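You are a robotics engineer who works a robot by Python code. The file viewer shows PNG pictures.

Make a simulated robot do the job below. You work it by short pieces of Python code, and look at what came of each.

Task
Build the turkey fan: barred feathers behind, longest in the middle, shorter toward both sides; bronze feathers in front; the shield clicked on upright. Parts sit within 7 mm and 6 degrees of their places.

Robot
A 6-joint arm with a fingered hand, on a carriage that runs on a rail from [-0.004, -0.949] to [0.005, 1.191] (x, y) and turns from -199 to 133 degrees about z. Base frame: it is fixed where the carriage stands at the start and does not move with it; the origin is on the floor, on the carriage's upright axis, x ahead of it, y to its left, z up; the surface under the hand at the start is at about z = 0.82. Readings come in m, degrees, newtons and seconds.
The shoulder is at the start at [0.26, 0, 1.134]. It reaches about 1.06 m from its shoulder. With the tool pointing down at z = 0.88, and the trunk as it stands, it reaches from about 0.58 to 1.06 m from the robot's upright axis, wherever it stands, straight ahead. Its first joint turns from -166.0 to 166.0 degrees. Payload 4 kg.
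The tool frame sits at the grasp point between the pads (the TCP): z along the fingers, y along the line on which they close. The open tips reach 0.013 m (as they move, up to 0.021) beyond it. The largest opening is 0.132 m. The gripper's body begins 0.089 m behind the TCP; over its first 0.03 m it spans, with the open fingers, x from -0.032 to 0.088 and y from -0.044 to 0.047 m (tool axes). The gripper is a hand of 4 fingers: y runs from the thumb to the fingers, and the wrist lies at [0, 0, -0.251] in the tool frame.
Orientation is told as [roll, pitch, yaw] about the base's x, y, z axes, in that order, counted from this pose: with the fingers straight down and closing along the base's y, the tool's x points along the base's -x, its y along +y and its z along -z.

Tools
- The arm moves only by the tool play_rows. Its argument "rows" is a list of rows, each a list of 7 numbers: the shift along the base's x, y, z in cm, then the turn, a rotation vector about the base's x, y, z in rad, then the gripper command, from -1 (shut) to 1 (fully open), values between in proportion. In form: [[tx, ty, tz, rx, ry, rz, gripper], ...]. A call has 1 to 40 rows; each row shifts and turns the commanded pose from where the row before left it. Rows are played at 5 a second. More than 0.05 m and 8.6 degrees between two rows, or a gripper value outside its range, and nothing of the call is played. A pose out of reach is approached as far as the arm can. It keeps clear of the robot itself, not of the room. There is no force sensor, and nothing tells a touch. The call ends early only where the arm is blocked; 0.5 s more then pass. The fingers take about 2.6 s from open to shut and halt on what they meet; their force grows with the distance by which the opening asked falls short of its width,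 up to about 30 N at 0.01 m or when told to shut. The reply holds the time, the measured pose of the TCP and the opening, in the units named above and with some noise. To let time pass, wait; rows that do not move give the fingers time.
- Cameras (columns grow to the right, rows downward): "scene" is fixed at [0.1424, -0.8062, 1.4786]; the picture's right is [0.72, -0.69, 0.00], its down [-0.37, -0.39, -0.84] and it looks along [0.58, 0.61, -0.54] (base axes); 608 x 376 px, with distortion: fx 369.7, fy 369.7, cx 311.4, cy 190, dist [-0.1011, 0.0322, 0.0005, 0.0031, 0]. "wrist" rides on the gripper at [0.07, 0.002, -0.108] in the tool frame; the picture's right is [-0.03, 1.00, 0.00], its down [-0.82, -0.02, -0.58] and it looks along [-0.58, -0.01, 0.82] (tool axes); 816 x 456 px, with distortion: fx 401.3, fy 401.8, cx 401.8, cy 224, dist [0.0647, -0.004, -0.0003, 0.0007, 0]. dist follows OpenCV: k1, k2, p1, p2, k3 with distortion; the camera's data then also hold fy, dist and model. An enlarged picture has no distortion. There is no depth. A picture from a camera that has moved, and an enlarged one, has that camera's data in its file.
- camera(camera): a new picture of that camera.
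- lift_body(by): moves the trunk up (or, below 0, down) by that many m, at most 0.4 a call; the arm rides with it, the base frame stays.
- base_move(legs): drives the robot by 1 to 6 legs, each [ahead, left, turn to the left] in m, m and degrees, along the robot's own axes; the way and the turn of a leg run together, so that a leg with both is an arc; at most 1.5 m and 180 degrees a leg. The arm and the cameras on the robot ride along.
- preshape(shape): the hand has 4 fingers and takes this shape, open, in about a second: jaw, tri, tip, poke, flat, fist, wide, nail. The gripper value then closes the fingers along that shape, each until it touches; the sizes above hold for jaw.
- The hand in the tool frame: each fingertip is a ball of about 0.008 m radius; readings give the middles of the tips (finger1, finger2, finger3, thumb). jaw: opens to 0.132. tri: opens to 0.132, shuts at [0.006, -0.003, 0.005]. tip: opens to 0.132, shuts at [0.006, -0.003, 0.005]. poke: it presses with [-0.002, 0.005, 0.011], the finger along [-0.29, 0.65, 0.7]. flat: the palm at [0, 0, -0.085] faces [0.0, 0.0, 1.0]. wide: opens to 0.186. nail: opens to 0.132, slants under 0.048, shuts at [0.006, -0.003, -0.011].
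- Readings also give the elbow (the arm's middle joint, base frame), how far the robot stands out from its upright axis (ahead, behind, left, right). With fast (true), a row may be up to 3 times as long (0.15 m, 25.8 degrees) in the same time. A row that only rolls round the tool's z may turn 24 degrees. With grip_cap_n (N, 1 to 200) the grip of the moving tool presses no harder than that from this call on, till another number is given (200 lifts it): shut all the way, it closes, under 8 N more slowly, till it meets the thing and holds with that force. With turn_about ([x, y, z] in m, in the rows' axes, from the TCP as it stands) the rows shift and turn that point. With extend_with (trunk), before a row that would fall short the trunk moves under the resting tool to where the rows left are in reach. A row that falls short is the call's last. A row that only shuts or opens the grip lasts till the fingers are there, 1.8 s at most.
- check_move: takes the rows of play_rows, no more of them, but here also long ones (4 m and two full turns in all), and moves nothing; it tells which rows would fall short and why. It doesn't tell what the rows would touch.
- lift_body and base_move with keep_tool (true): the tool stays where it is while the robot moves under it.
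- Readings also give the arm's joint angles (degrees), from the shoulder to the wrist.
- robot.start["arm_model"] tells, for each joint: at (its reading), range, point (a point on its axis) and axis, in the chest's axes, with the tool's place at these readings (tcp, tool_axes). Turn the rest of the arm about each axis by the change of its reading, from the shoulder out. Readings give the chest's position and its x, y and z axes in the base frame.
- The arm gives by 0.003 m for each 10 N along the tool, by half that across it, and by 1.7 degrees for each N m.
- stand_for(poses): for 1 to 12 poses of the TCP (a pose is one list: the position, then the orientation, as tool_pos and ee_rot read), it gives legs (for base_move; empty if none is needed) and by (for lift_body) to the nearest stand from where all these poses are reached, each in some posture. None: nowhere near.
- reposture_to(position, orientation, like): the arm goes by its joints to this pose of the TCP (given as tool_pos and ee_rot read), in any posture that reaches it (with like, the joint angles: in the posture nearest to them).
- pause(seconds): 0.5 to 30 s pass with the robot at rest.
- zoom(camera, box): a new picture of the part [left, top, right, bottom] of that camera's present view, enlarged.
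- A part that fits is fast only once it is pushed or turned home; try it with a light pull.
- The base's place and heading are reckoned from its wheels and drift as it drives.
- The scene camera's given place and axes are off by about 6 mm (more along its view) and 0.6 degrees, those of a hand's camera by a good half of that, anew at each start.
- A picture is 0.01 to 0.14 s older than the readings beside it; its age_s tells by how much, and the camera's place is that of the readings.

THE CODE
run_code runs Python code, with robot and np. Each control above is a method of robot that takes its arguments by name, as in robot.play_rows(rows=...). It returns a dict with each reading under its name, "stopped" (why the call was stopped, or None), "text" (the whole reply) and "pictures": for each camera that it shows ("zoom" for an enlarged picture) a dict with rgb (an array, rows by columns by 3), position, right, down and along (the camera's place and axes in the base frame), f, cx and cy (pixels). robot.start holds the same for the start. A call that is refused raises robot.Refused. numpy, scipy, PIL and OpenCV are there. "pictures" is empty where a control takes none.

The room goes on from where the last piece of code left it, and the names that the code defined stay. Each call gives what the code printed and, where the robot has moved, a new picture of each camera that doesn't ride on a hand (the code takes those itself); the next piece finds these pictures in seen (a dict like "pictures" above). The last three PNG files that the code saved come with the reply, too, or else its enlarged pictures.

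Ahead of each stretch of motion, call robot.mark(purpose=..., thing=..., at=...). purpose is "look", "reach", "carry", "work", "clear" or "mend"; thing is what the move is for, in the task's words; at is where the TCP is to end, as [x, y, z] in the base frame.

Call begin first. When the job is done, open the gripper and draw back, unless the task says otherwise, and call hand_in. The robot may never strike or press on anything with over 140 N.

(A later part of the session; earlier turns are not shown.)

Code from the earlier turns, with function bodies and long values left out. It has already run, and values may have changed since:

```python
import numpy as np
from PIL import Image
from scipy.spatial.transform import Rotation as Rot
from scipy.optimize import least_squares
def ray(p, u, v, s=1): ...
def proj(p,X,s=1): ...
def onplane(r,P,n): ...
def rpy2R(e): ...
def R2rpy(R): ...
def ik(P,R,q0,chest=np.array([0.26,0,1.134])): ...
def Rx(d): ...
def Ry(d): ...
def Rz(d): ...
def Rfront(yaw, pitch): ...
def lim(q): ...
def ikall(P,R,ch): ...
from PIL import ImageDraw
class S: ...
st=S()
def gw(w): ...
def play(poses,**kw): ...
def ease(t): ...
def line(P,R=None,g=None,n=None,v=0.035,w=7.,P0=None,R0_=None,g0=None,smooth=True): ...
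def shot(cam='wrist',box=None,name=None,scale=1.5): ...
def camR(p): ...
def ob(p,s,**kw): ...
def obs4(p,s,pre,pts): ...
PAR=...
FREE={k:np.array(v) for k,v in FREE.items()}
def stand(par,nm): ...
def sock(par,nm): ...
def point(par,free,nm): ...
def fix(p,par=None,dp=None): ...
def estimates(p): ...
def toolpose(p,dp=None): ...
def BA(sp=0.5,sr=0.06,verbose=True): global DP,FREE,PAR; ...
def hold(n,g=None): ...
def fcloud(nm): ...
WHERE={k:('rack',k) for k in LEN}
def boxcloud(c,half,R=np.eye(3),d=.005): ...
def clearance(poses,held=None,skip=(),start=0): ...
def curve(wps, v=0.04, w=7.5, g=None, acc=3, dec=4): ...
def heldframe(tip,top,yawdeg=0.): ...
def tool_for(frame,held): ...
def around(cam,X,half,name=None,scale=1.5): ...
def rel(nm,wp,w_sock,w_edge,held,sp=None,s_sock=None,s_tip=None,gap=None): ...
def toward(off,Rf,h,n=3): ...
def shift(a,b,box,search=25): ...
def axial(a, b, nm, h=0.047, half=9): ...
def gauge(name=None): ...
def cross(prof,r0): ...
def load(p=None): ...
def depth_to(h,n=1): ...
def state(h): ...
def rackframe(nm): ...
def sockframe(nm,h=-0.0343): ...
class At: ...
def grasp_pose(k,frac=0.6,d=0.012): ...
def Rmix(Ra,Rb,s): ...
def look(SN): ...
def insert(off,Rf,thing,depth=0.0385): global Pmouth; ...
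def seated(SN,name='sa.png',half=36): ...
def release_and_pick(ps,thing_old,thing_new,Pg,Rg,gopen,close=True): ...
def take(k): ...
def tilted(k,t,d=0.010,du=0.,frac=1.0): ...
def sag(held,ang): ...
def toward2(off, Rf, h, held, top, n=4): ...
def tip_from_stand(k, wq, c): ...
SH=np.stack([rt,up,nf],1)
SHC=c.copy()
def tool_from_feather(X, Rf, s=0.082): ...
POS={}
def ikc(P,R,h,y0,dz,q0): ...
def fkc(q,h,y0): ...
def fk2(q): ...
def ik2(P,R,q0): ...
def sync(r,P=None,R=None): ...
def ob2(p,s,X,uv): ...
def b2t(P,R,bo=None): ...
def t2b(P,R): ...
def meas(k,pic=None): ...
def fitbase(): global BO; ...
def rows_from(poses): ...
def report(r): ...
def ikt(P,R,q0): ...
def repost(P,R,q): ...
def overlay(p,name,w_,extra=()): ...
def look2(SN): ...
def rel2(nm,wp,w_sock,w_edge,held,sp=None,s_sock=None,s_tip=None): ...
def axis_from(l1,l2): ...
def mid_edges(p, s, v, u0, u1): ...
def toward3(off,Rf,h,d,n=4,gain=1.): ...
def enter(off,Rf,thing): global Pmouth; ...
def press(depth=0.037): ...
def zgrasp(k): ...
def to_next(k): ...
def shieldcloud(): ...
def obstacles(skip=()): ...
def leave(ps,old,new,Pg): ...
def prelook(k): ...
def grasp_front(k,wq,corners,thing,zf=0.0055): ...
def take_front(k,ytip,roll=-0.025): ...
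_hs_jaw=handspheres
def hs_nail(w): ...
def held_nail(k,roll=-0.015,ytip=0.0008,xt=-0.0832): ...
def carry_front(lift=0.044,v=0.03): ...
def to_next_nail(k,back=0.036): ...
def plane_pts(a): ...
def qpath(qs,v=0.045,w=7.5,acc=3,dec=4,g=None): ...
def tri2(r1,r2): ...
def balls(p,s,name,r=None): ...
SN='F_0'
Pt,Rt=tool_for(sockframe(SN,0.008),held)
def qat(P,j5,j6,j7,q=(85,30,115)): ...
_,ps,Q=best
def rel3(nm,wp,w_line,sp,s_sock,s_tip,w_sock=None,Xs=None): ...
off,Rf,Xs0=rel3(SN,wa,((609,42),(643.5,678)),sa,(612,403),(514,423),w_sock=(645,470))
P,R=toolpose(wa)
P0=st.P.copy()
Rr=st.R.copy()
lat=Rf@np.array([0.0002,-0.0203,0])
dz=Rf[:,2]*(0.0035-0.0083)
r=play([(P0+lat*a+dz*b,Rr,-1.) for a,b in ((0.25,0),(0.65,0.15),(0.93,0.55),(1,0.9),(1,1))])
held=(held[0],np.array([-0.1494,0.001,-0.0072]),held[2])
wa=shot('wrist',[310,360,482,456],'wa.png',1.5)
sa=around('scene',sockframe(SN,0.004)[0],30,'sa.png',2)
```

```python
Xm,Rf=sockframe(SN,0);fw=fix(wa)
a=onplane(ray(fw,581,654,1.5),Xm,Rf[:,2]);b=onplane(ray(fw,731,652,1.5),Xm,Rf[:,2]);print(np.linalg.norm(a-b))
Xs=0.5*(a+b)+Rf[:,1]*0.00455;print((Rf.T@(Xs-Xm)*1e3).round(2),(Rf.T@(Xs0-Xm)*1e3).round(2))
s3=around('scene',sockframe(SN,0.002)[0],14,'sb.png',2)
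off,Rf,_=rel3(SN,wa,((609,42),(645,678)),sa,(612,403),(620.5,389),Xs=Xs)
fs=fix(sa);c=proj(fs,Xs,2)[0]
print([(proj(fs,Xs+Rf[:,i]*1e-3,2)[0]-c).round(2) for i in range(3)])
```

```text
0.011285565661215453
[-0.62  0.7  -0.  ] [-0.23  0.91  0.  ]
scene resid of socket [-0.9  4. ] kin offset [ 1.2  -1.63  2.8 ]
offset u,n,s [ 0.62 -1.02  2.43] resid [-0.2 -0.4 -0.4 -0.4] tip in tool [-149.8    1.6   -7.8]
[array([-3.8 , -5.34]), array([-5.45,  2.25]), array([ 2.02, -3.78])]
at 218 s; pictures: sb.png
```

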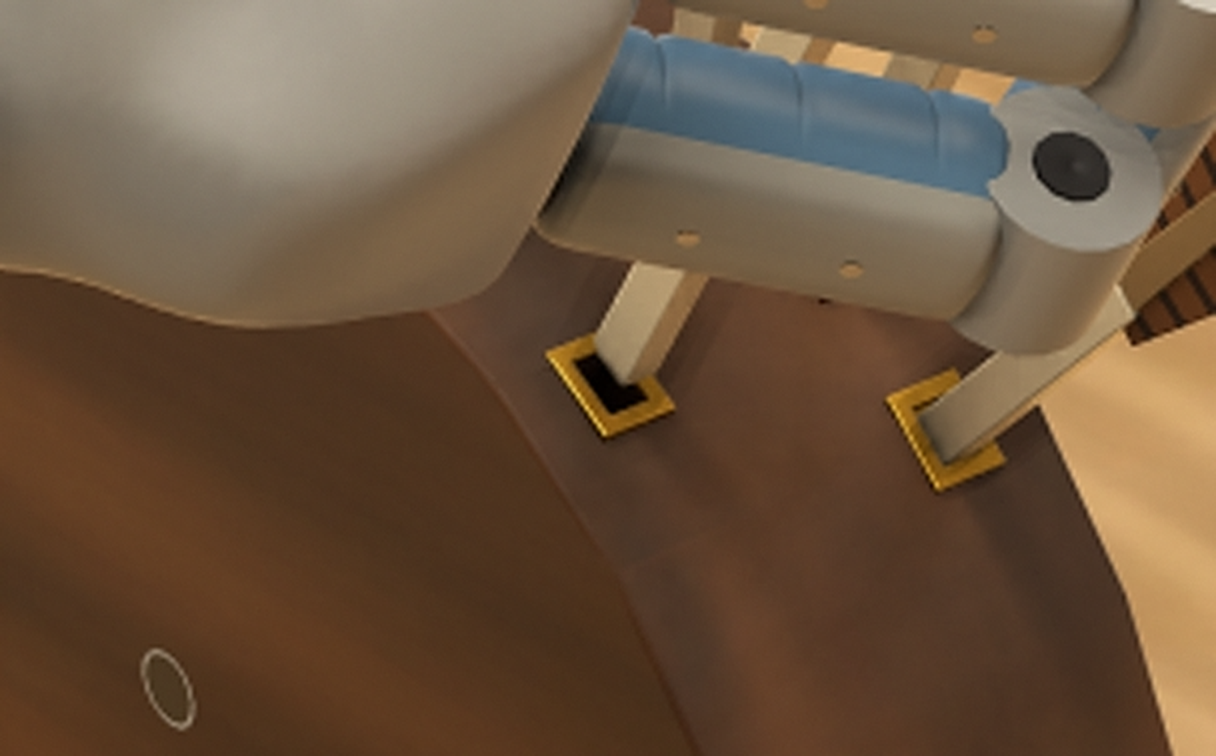

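```python
off=np.array([0.0007,-0.0013,0.0025])
P0=st.P.copy();Rr=st.R.copy();Pmouth=P0+Rf@(-off)
robot.mark(purpose='work',thing='fallen bronze feather',at=(Pmouth-Rf[:,2]*0.0365).tolist())
r=play([(Pmouth+Rf[:,2]*h,Rr,-1.) for h in (0.0023,0.001,-0.0012,-0.0035)]);print(r['fingertips'])
wa=shot('wrist',[310,360,482,456],'wa.png',1.5)
sa=around('scene',sockframe(SN,0.004)[0],30,'sa.png',2)
```

```text
t 219.0 stopped None cmd [ 0.7231 -0.1215  1.0778] err mm [-0.2 -0.1  1. ] deg [0.11 0.01 0.17] w 0.0325 q [74.3, 40.0, 0.0, 126.5, 6.4, -77.3, 122.0]
[[0.0173, 0.0236, -0.0107], [-0.0182, 0.0226, -0.0106], [-0.0184, -0.0236, -0.0106], [0.0186, -0.0255, -0.0106]]
at 219 s; pictures: scene, wa.png, sa.png
```

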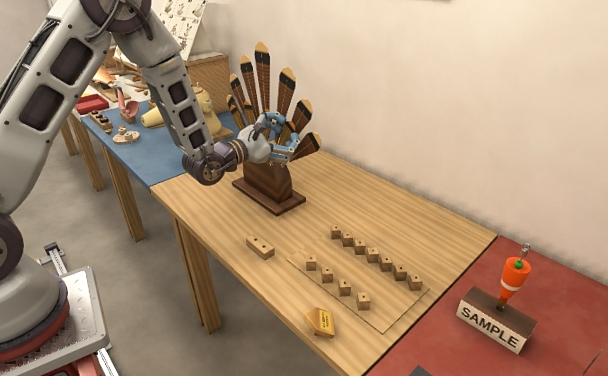

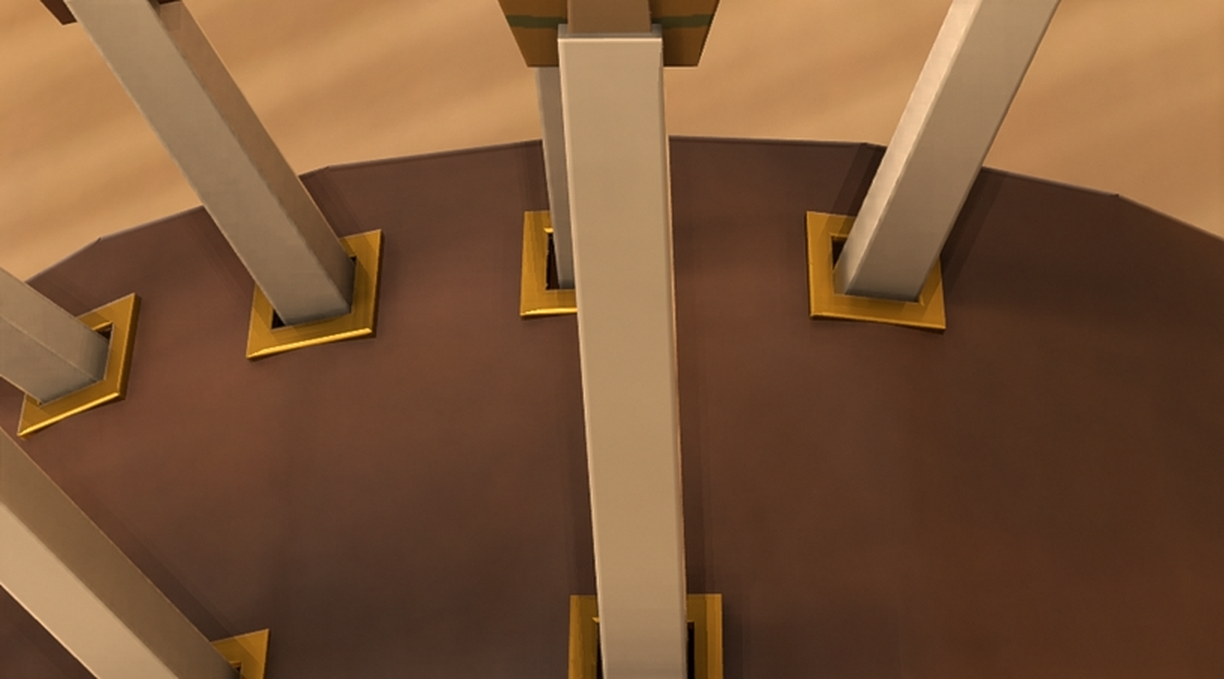

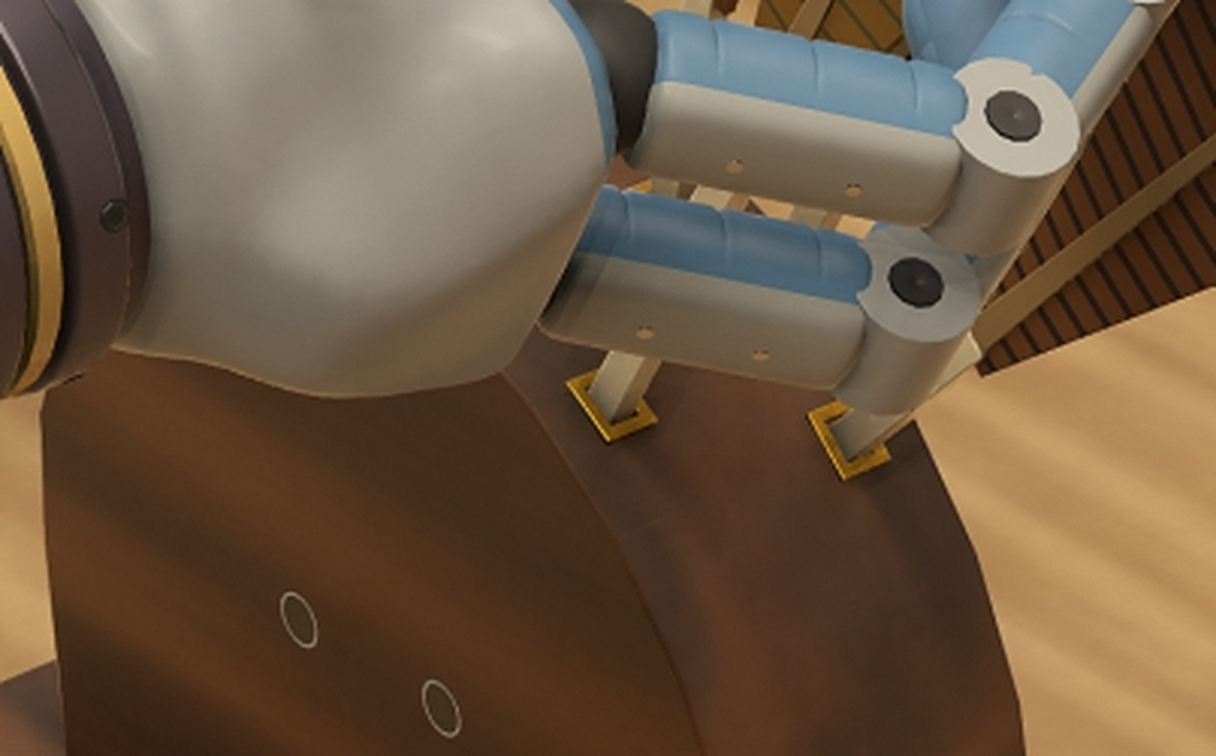

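```python
r=press(0.0365);print(r['fingertips'])
P,R=meas(len(st.log));print(Rf.T@(P-st.P)*1e3)
wa=around('wrist',sockframe(SN,0.022)[0],95,'wa.png')
print(proj(fix(wa),[sockframe(SN,0.0395)[0],sockframe(SN,0)[0]],1.5))
sp=seated(SN)
```

```text
t 220.5 stopped None cmd [ 0.7231 -0.1036  1.0501] err mm [ 1.4 -1.6  2.1] deg [0.11 0.03 0.15] w 0.0322 q [72.2, 43.9, 0.0, 125.2, 8.5, -79.9, 121.9]
[[0.0173, 0.0236, -0.0107], [-0.0182, 0.0226, -0.0106], [-0.0184, -0.0236, -0.0106], [0.0186, -0.0255, -0.0106]]
[-0.2406 -1.3947  2.6087]
[[601.4027 191.3314]
 [621.4684 517.8508]]
at 221 s; pictures: scene, wa.png, sa.png
```

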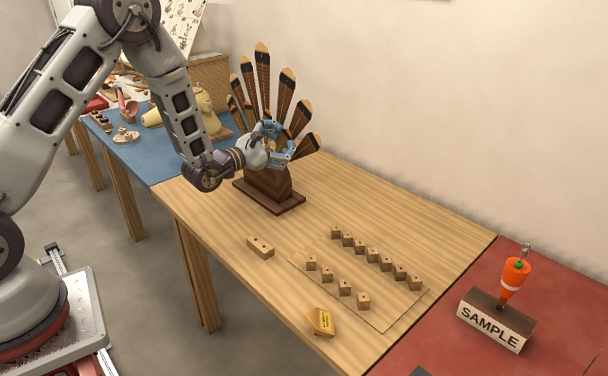

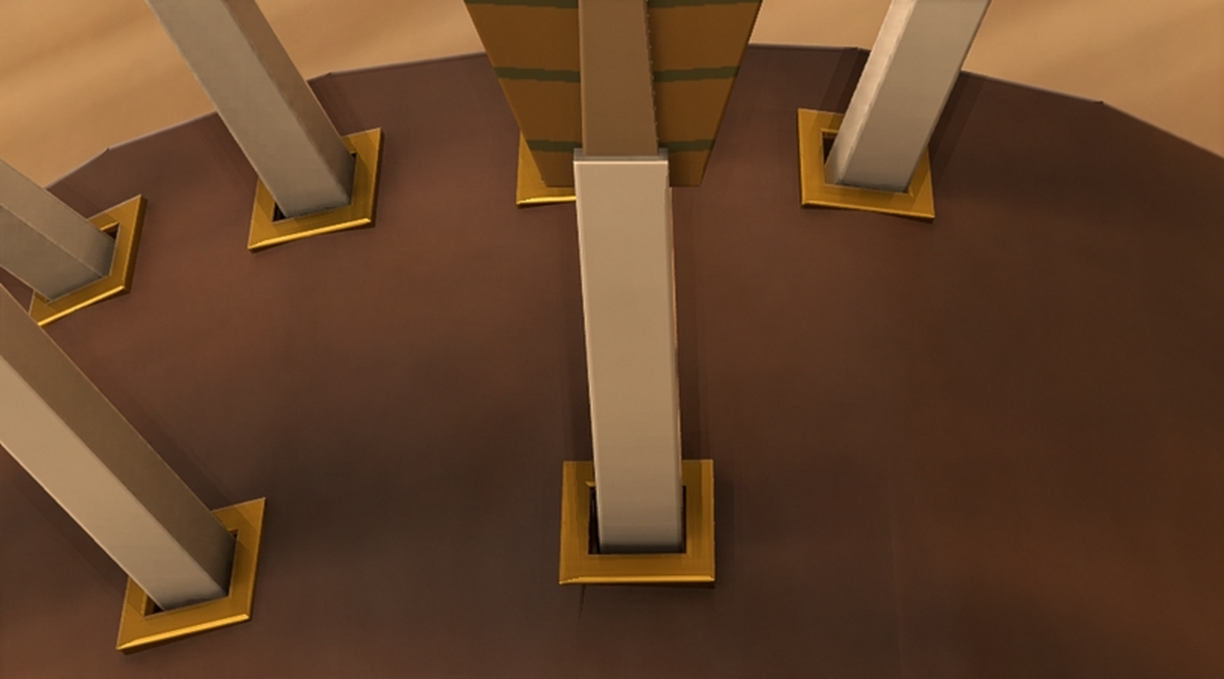

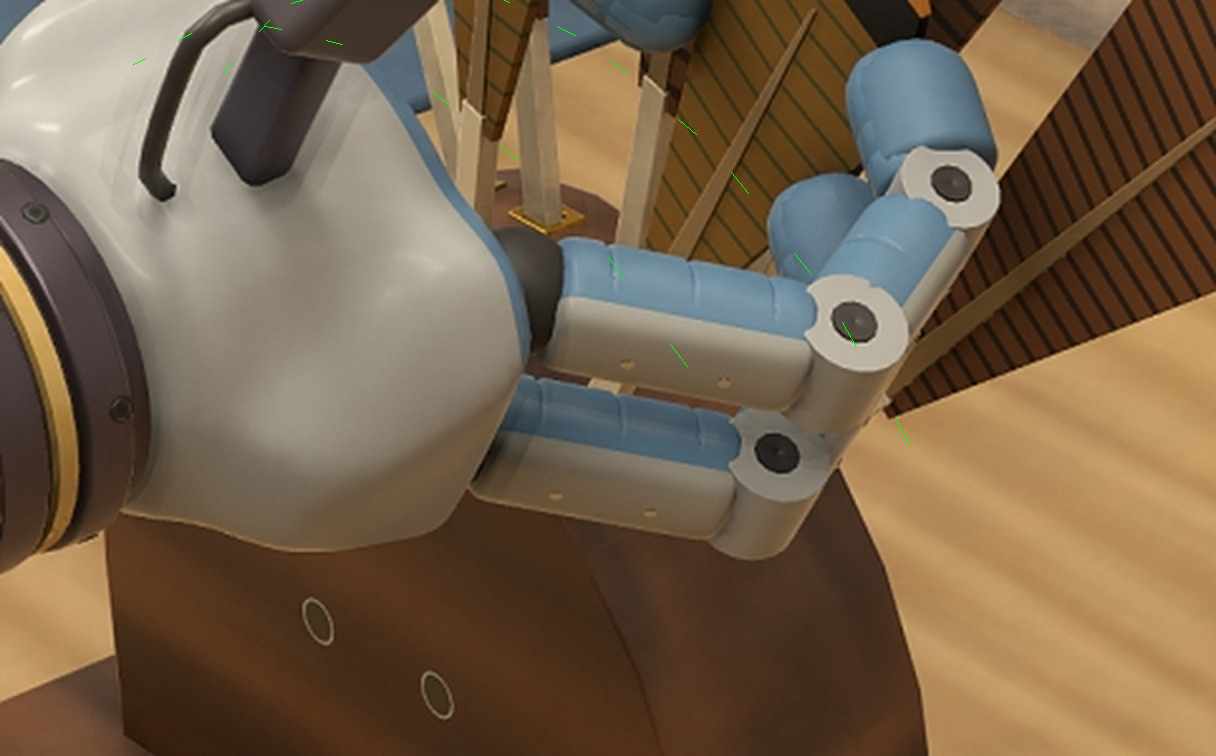

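```python
WHERE['Z1']=('sock','F_0')
ps_=around('scene',SHC,28,'sa.png',2)
im=Image.open('sa.png').convert('RGB');dr=ImageDraw.Draw(im);fs=fix(ps_)
for u,v,n_ in [(0,0,0),(28.5,21,0),(-28.5,21,0),(28.5,-21,0),(-28.5,-21,0),(0,-47,0),(28.5,21,-13.5),(28.5,-21,-13.5),(18,-9,-30),(0,-47,-13.5)]:
    c=proj(fs,SHC+SH@np.array([u,v,n_])*1e-3,2)[0];dr.ellipse([c[0]-3,c[1]-3,c[0]+3,c[1]+3],outline=(0,255,0) if n_==0 else (255,0,0))
im.save('sb.png')
print(SH,POS['shpick'],[point(PAR,FREE,h) for h in ('H_0','H_1')])
hs=around('scene',point(PAR,FREE,'H_0')*0.5+point(PAR,FREE,'H_1')*0.5,36,'sc.png',2)
```

```text
[[-0.6608  0.6562  0.3643]
 [-0.7505 -0.5771 -0.3219]
 [-0.001  -0.4861  0.8739]] (array([ 0.5066, -0.4767,  0.8455]), array([[ 0.6562, -0.6608, -0.3643],
       [-0.5771, -0.7505,  0.3219],
       [-0.4861, -0.001 , -0.8739]])) [array([ 0.7069, -0.0094,  0.8947]), array([0.7069, 0.0269, 0.8947])]
at 221 s; pictures: sa.png, sb.png, sc.png
```

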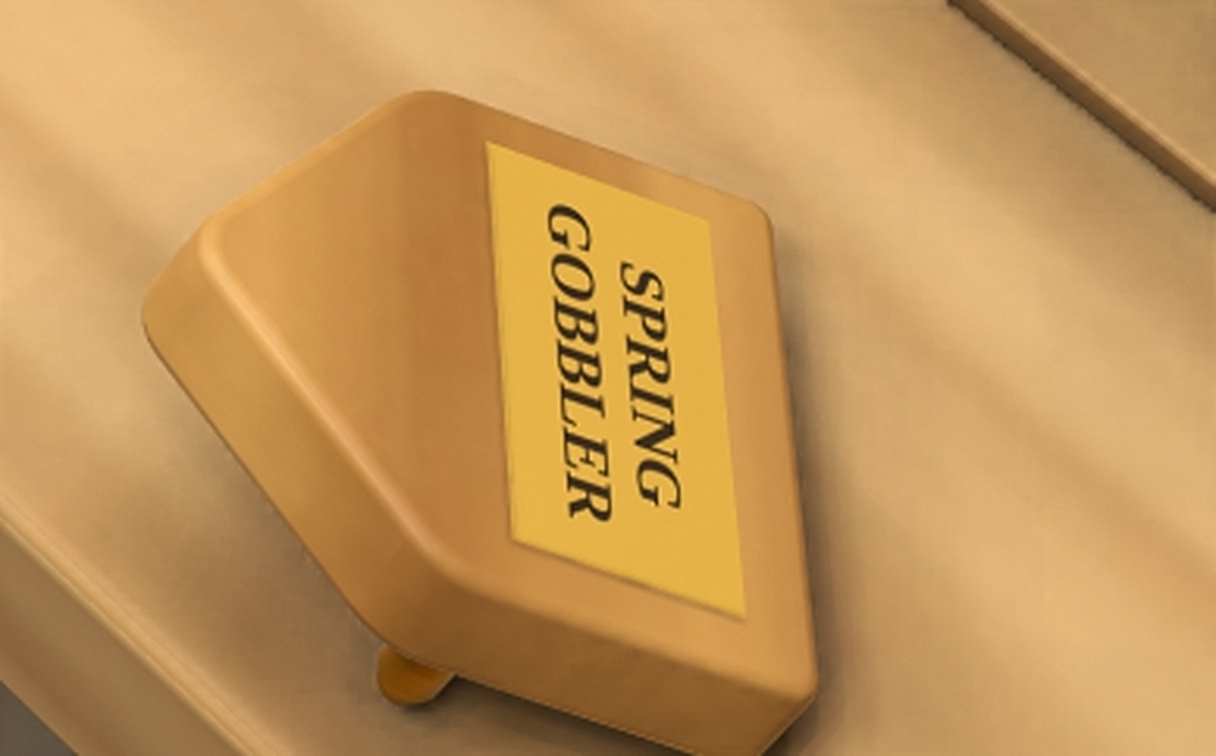

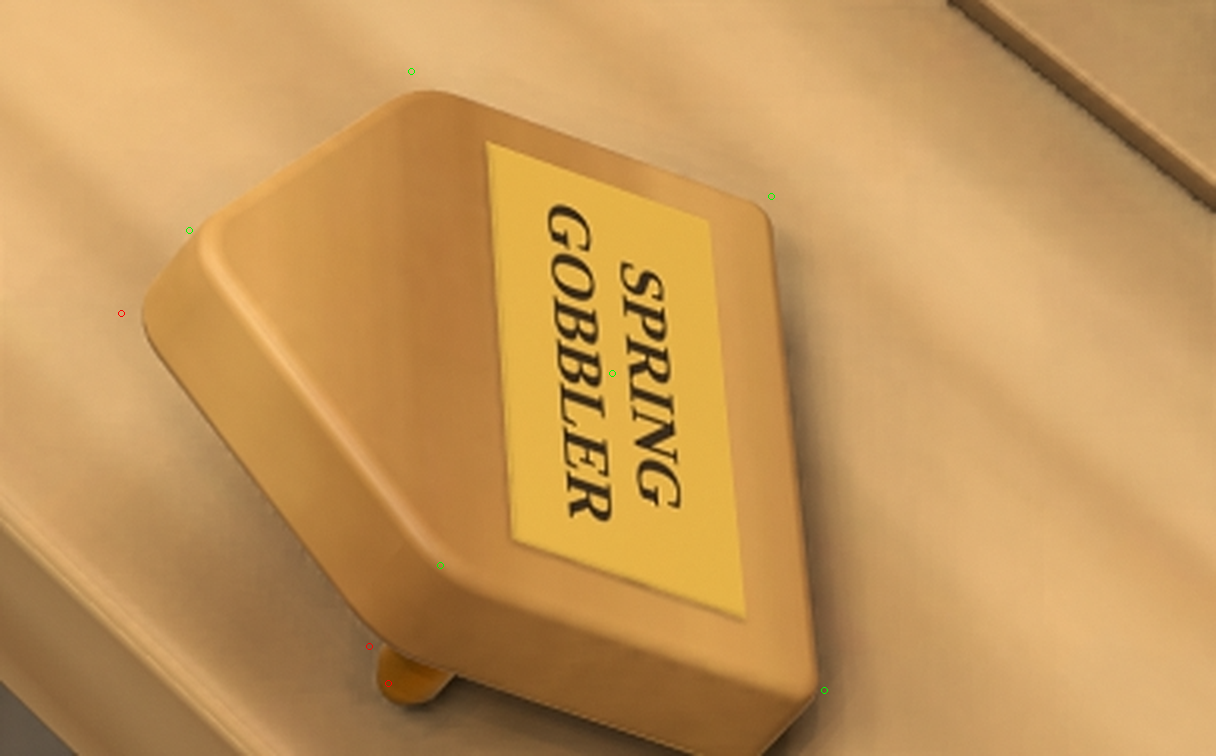

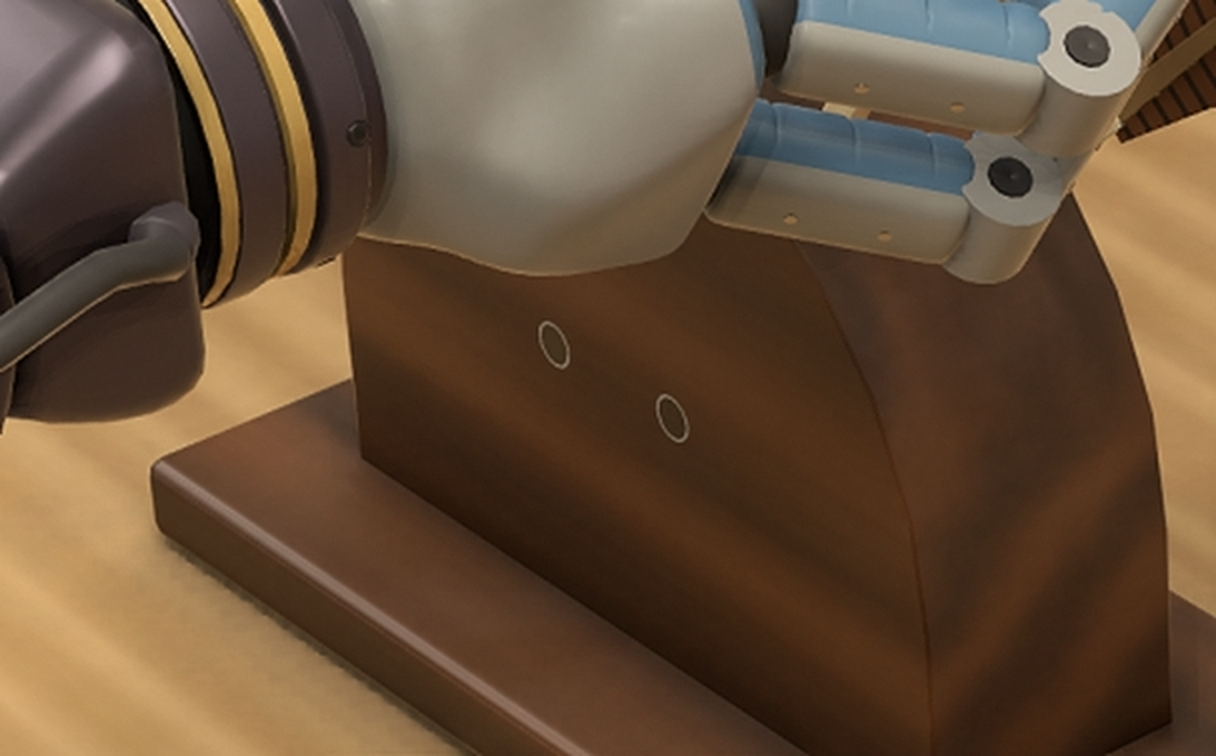

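```python
Psh,Rsh=POS['shpick'];Ph=Psh-Rsh[:,2]*0.052
qh=ikt(Ph,Rsh,[115,60,0,75,3,73,94])[0];print(qh)
q0=ikt(st.P,st.R,st.last['joint angles'])[0];qb=ikt(st.P+[-0.04,0,0],st.R,q0)[0]
qs=[q0,qb,qat([0.665,-0.19,1.0],4,-52,114),qat([0.635,-0.315,0.955],0,-8,104),qat([0.615,-0.35,0.945],0,8,101),qat([0.555,-0.46,0.922],1.5,55,96),qh]
gz=gw(0.047)
with At((st.P,st.R,gz)):
    best=None
    for w_ in np.linspace(7,8.3,14):
        for acc in (2.5,3,3.5):
            ps,Q=qpath(qs,w=w_,acc=acc);m=np.abs(Q[:,5]).min()
            if best is None or m-0.1*len(ps)>best[0]: best=(m-0.1*len(ps),ps,Q)
    _,ps,Q=best
    for (p,R_,g),q in zip(ps,Q): print(p.round(3),q.round(0))
    clearance(ps);clearance(ps,start=3)
chk=robot.check_move(rows=rows_from(ps))['text'];print(chk[:60])
```

```text
[115.7  59.7   0.   68.6   2.8  80.7  94.4]
[ 0.717 -0.104  1.05 ] [ 72.  44.   0. 126.   9. -81. 122.]
[ 0.698 -0.103  1.048] [ 71.  44.   0. 129.   9. -84. 122.]
[ 0.684 -0.113  1.055] [ 72.  40.   0. 132.   9. -82. 122.]
[ 0.683 -0.139  1.042] [ 75.  37.   0. 133.   7. -71. 119.]
[ 0.678 -0.165  1.024] [ 78.  35.   0. 133.   5. -62. 116.]
[ 0.666 -0.189  1.001] [ 81.  34.   0. 133.   4. -52. 114.]
[ 0.654 -0.215  0.979] [ 84.  33.   0. 132.   3. -43. 112.]
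[ 0.649 -0.248  0.966] [ 88.  32.   0. 129.   1. -31. 109.]
[ 0.644 -0.286  0.959] [ 92.  32.   0. 125.   0. -18. 106.]
[ 0.633 -0.319  0.954] [ 95.  31.   0. 120.   0.  -6. 104.]
[ 0.618 -0.344  0.946] [ 98.  32.   0. 116.   0.   5. 101.]
[ 0.605 -0.372  0.942] [101.  34.   0. 111.   0.  17. 100.]
[ 0.59  -0.401  0.936] [104.  36.   0. 105.   0.  28.  98.]
[ 0.576 -0.428  0.929] [107.  40.   0.  98.   1.  39.  97.]
[ 0.561 -0.451  0.924] [110.  44.   0.  92.   1.  50.  96.]
[ 0.548 -0.469  0.919] [112.  48.   0.  84.   2.  61.  96.]
[ 0.538 -0.482  0.909] [114.  53.   0.  78.   2.  70.  95.]
[ 0.531 -0.488  0.9  ] [115.  57.   0.  73.   3.  76.  95.]
[ 0.527 -0.492  0.893] [116.  59.   0.  70.   3.  79.  94.]
[ 0.526 -0.493  0.891] [116.  60.   0.  69.   3.  81.  94.]
20 rows; [(('hand', 'Z1'), 6, 0), (('hand', 'Z3'), 7, 0), (('hand', 'B4'), 32, 0), (('hand', 'B5'), 33, 0), (('hand', 'B6'), 35, 0), (('hand', 'stands'), 37, 19)]
20 rows; [(('hand', 'Z1'), 32, 3), (('hand', 'stands'), 37, 19)]
every row is in reach
fingertips at the last pose, as now be
at 221 s; pictures: scene
```

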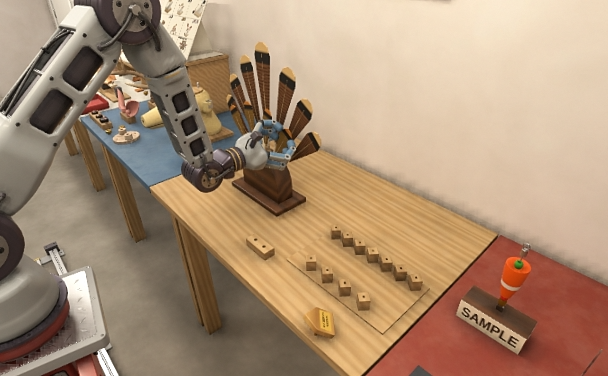

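```python
robot.mark(purpose='clear',thing='fallen bronze feather',at=ps[2][0].tolist())
r=play([(st.P.copy(),st.R.copy(),gw(0.0475))]);print(r['fingertips'])
wz=around('wrist',st.P,200,'wb.png')
```

```text
t 221.7 stopped None cmd [ 0.7231 -0.1036  1.0501] err mm [ 1.  -0.8  1.1] deg [0.1  0.06 0.22] w 0.0488 q [72.1, 44.0, 0.0, 125.2, 8.5, -80.0, 121.9]
[[0.0182, 0.0316, -0.0092], [-0.0179, 0.0313, -0.0114], [-0.0178, -0.0326, -0.0105], [0.0194, -0.0314, -0.0111]]
at 222 s; pictures: scene, wb.png
```

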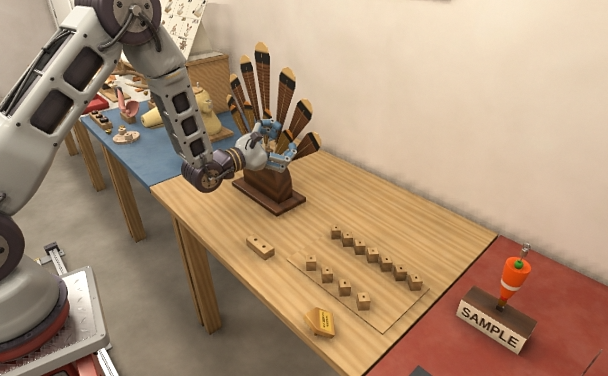

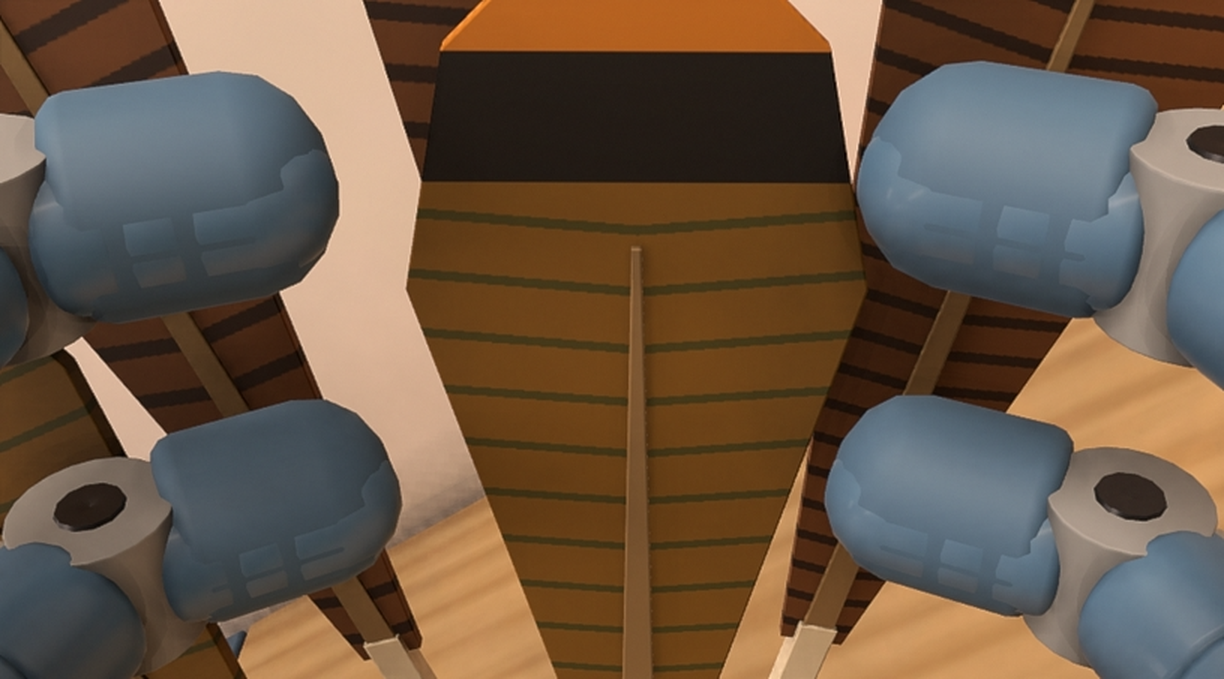

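```python
dy=st.R[:,1]*0.003
ps2=[(st.P+dy*0.85-st.R[:,2]*0.0005,st.R.copy(),st.g)]+[(p+dy*max(0,1-max(0,i-1)/3),R_,st.g) for i,(p,R_,g) in enumerate(ps)]
clearance(ps2)
r=play(ps2[:1]+ps2[1:]) if False else None
robot.mark(purpose='reach',thing='shield',at=Psh.tolist())
r=play(ps2)
r=robot.preshape(shape='jaw');sync(r,st.P.copy(),st.R.copy());st.g=1.0;handspheres=_hs_jaw;print(r['fingertips'],r['width'])
wf=shot('wrist',None,'wa.png',1.5);wz=around('wrist',SHC+SH@[0,-0.01,0],170,'wb.png')
sp=around('scene',sockframe('F_1',0.07)[0],75,'sa.png',2)
```

```text
21 rows; [(('hand', 'Z1'), 3, 0), (('hand', 'Z3'), 5, 0), (('hand', 'B4'), 30, 0), (('hand', 'B5'), 31, 0), (('hand', 'B6'), 33, 0), (('hand', 'stands'), 37, 20)]
t 226.2 stopped None cmd [ 0.5256 -0.4931  0.8912] err mm [0.8 0.9 0. ] deg [ 0.   -0.    0.08] w 0.0489 q [115.6, 59.7, 0.0, 68.6, 2.8, 80.7, 94.4]
t 227.1 stopped None cmd [ 0.5256 -0.4931  0.8912] err mm [1.1 1.1 0.5] deg [-0.01 -0.12  0.06] w 0.1226 q [115.6, 59.6, 0.0, 68.7, 2.9, 80.6, 94.4]
[[0.0181, 0.0732, 0.0052], [-0.018, 0.0726, 0.0045], [-0.0178, -0.0736, 0.0052], [0.0188, -0.0716, 0.0048]] 0.1226
at 227 s; pictures: scene, wa.png, wb.png, sa.png
```

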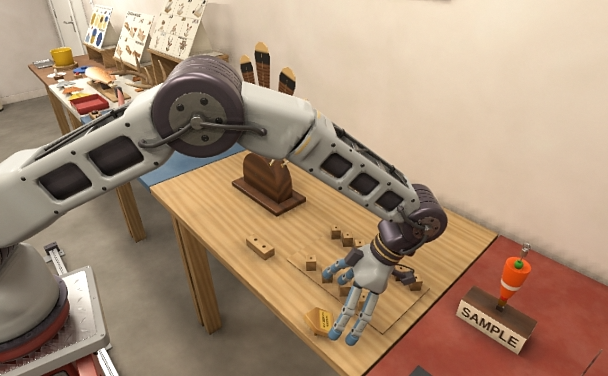

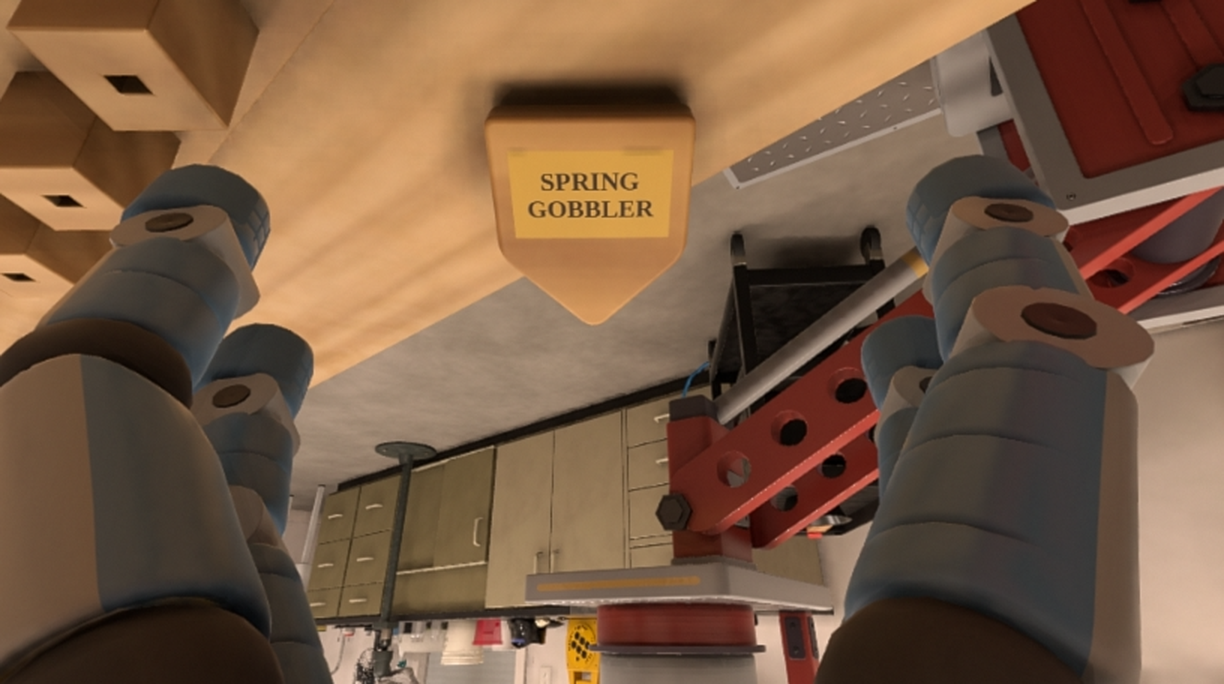

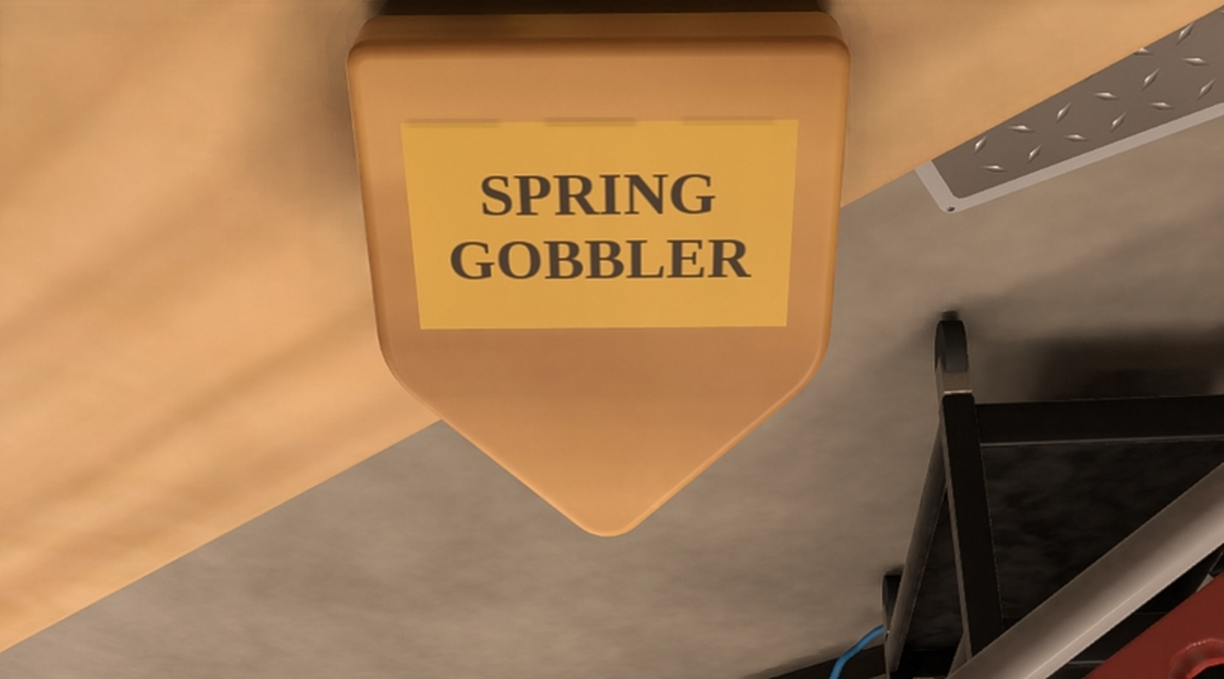

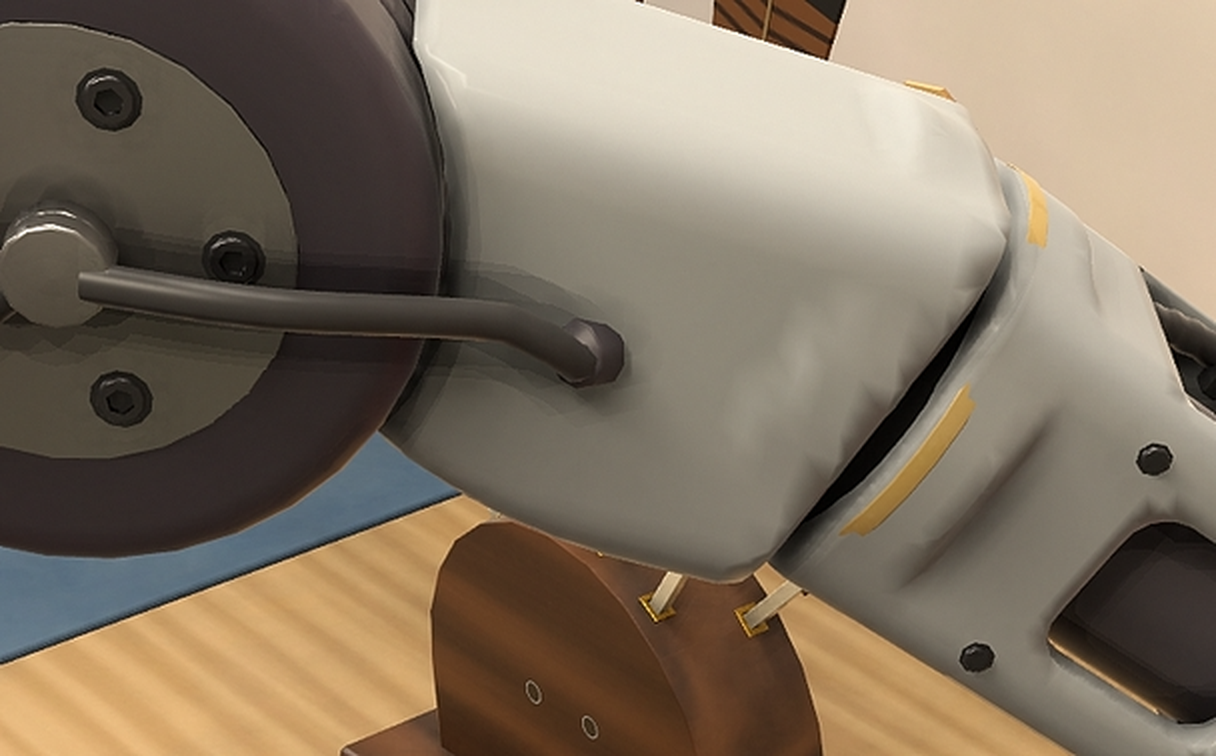

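```python
fz=fix(wz);fs=fix(ps_);P,R=toolpose(wz);L={}
for k,a,b in [('TL',(401,123),(708,221)),('TR',(798,119),(745,619)),('BR',(787,326),(512,540)),('BL',(420,329),(486,141))]:
    X,e=tri2(ray(fz,*a,1.5),ray(fs,*b,2));L[k]=X;print(k,(R.T@(X-P)*1e3).round(1),round(e*1e3,2),(SH.T@(X-SHC)*1e3).round(1))
C=np.mean(list(L.values()),0);rt=L['TR']+L['BR']-L['TL']-L['BL'];up=L['TR']+L['TL']-L['BR']-L['BL'];print(np.linalg.norm(rt)/2,np.linalg.norm(up)/2)
rt/=np.linalg.norm(rt);up/=np.linalg.norm(up);print(rt@up);nf=np.cross(rt,up);nf/=np.linalg.norm(nf);print(R.T@rt,R.T@up,R.T@nf,(R.T@(C-P)*1e3).round(1))
for nm,uv in [('left hi',(347,70)),('right hi',(850,68)),('left lo',(378,345)),('right lo',(830,343)),('top',(600,42)),('point',(606,536)),('diagL',(440,420)),('diagR',(745,440))]:
    X=onplane(ray(fz,*uv,1.5),C+R[:,2]*0.002,R[:,2]);print(nm,(R.T@(X-C)*1e3).round(1))
```

```text
TL [ 16.5 -22.3  57.2] 1.8 [-24.1  16.1  -3.6]
TR [16.4 23.9 57. ] 1.87 [22.  16.1 -3.3]
BR [-9.8 23.9 56.6] 1.73 [ 22.1 -10.2  -3. ]
BL [ -9.7 -22.6  56.9] 1.57 [-24.4 -10.2  -3.2]
0.04632425659075063 0.02628070949543015
0.004209408592495351
[-0.0018  1.     -0.005 ] [0.9999 0.0061 0.0139] [ 0.014  -0.005  -0.9999] [ 3.4  0.7 56.9]
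left hi [ 18.8 -28.8   2. ]
right hi [18.3 29.   2. ]
left lo [-16.3 -29.3   2. ]
right lo [-16.8  29.1   2. ]
top [21.6  0.4  2. ]
point [-46.7  -0.5   2. ]
diagL [-27.6 -22.3   2. ]
diagR [-31.2  18.6   2. ]
at 227 s; pictures: none, as the robot has not moved
```

```python
Rn=st.R@Rot.from_euler('yz',[-0.6,0.2],degrees=True).as_matrix()
Pn=st.P+R@np.array([0.0032,0.0007,0.042])
robot.mark(purpose='reach',thing='shield',at=(Pn+R[:,2]*0.012).tolist())
ps=line(Pn,Rn,gw(0.074),6);ps=[(p,R_,gw(0.074)) for p,R_,g in ps]
SHON=False;clearance(ps)
r=play(ps,grip_cap_n=200);print(r['fingertips'],r['width'])
wz2=around('wrist',SHC+SH@[0,-0.01,0],200,'wb.png')
sh=around('scene',SHC+[0,0,0.004],34,'sa.png',2)
```

```text
6 rows; [(('hand', 'table'), 7, 5), (('hand', 'stands'), 23, 5)]
t 228.9 stopped None cmd [ 0.512 -0.482  0.853] err mm [-0.3  1.   0. ] deg [ 0.02 -0.17  0.17] w 0.0653 q [115.6, 61.1, 0.0, 72.7, 3.0, 75.7, 94.2]
[[0.0178, 0.036, 0.0056], [-0.0177, 0.0363, 0.0054], [-0.0182, -0.0361, 0.0055], [0.0176, -0.0439, 0.0053]] 0.0653
at 229 s; pictures: scene, wb.png, sa.png
```

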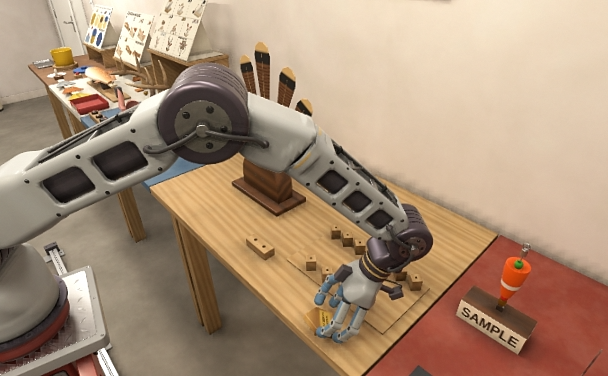

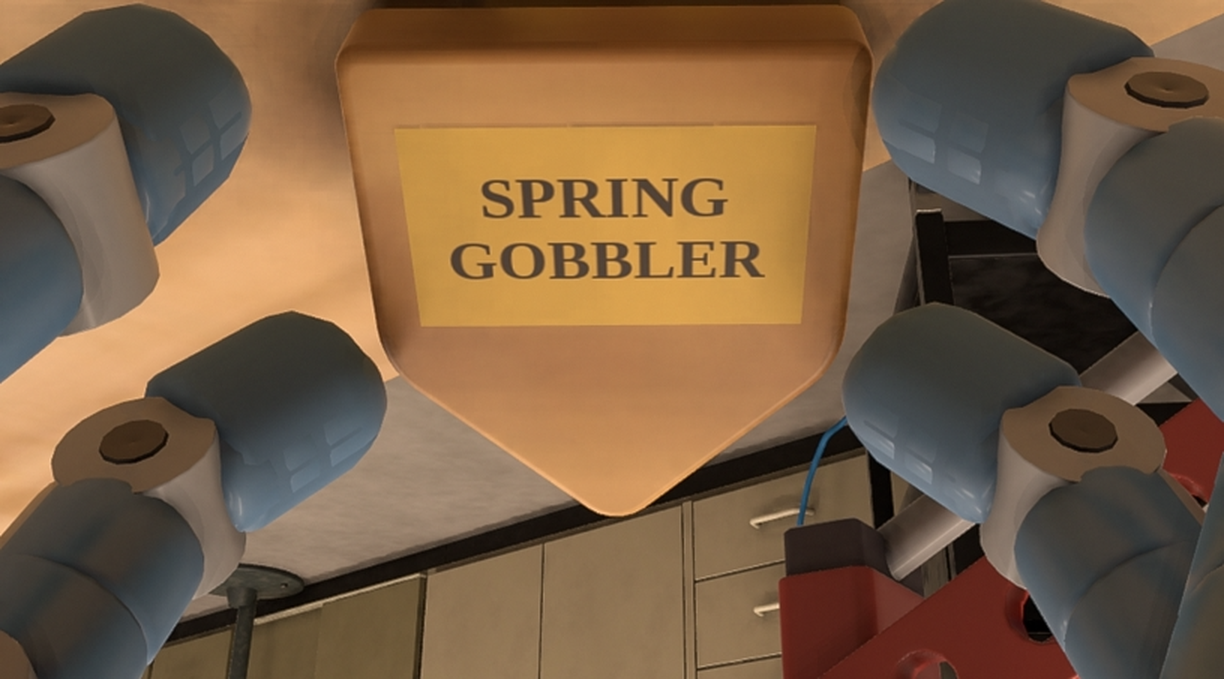

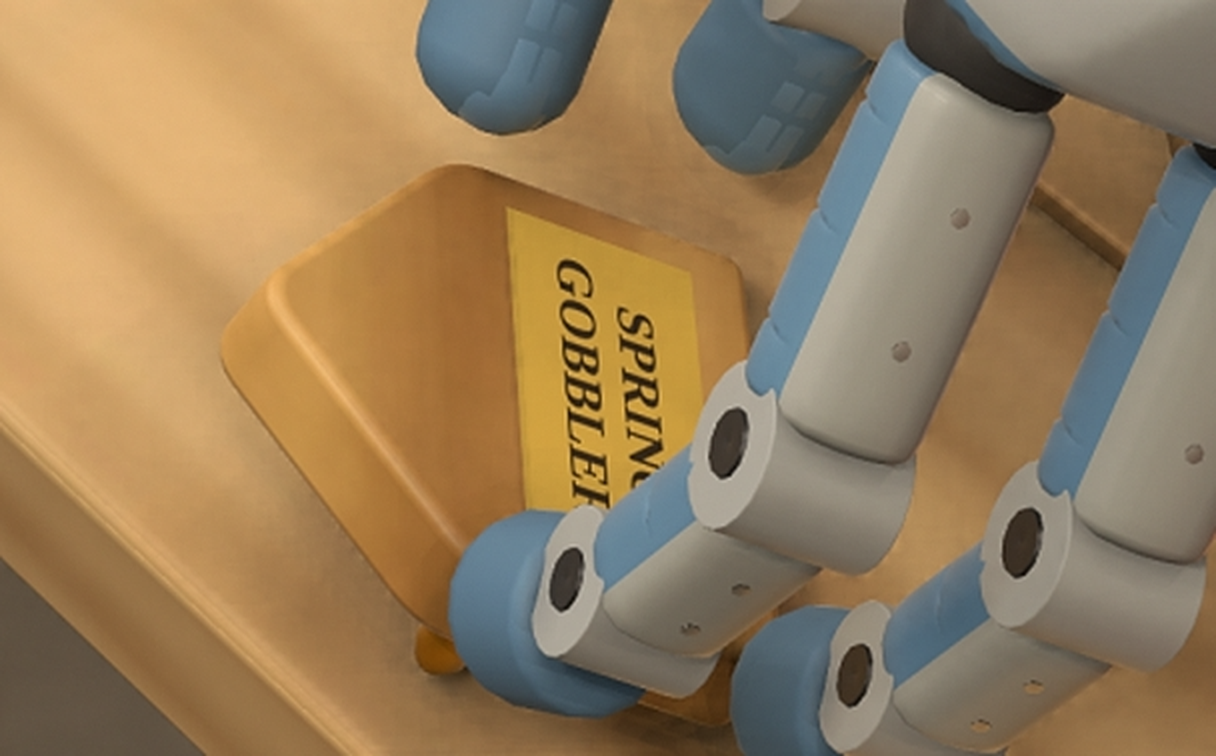

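```python
print(st.last['text'])
c=robot.camera(camera='wrist');print(c['text'][:600])
wf=shot('wrist',None,'wa.png',1.5)
fs2=fix(sh)
print(proj(fs2,[onplane(ray(fs,*uv,2),SHC,SH[:,2]) for uv in [(486,141),(708,221)]],2))
balls(sh,2,'sb.png')
s4=around('scene',np.array([0.55,-0.48,0.88]),70,'sa.png',2)
```

```text
time: 228.9
tool_pos: [0.5113, -0.481, 0.8541]
ee_rot: [-0.1, -29.5, 138.9]
width: 0.0653
shape: jaw
fingertips: [[0.0178, 0.036, 0.0056], [-0.0177, 0.0363, 0.0054], [-0.0182, -0.0361, 0.0055], [0.0176, -0.0439, 0.0053]]
joint angles: [115.6, 61.1, 0.0, 72.7, 3.0, 75.7, 94.2]
elbow: [0.3625, -0.3877, 1.3054]
joints allow a turn about the tool's z of: [70.0, -260.0]
trunk travel left (down, up): [-0.45, 0.178]
robot x, y, heading: [-0.0003, -0.4168, 79.9]
stands out: [1.834, 0.772, 0.442, 0.687]
chest position: [0.0435, -0.1614, 1.1345]
chest axes: [[0.1745, 0.9847, 0.0], [-0.9847, 0.1745, 0.0], [0.0, 0.0, 1.0]]
taken
[[506.351  206.5356]
 [691.123  273.1201]]
at 229 s; pictures: wa.png, sb.png, sa.png
```

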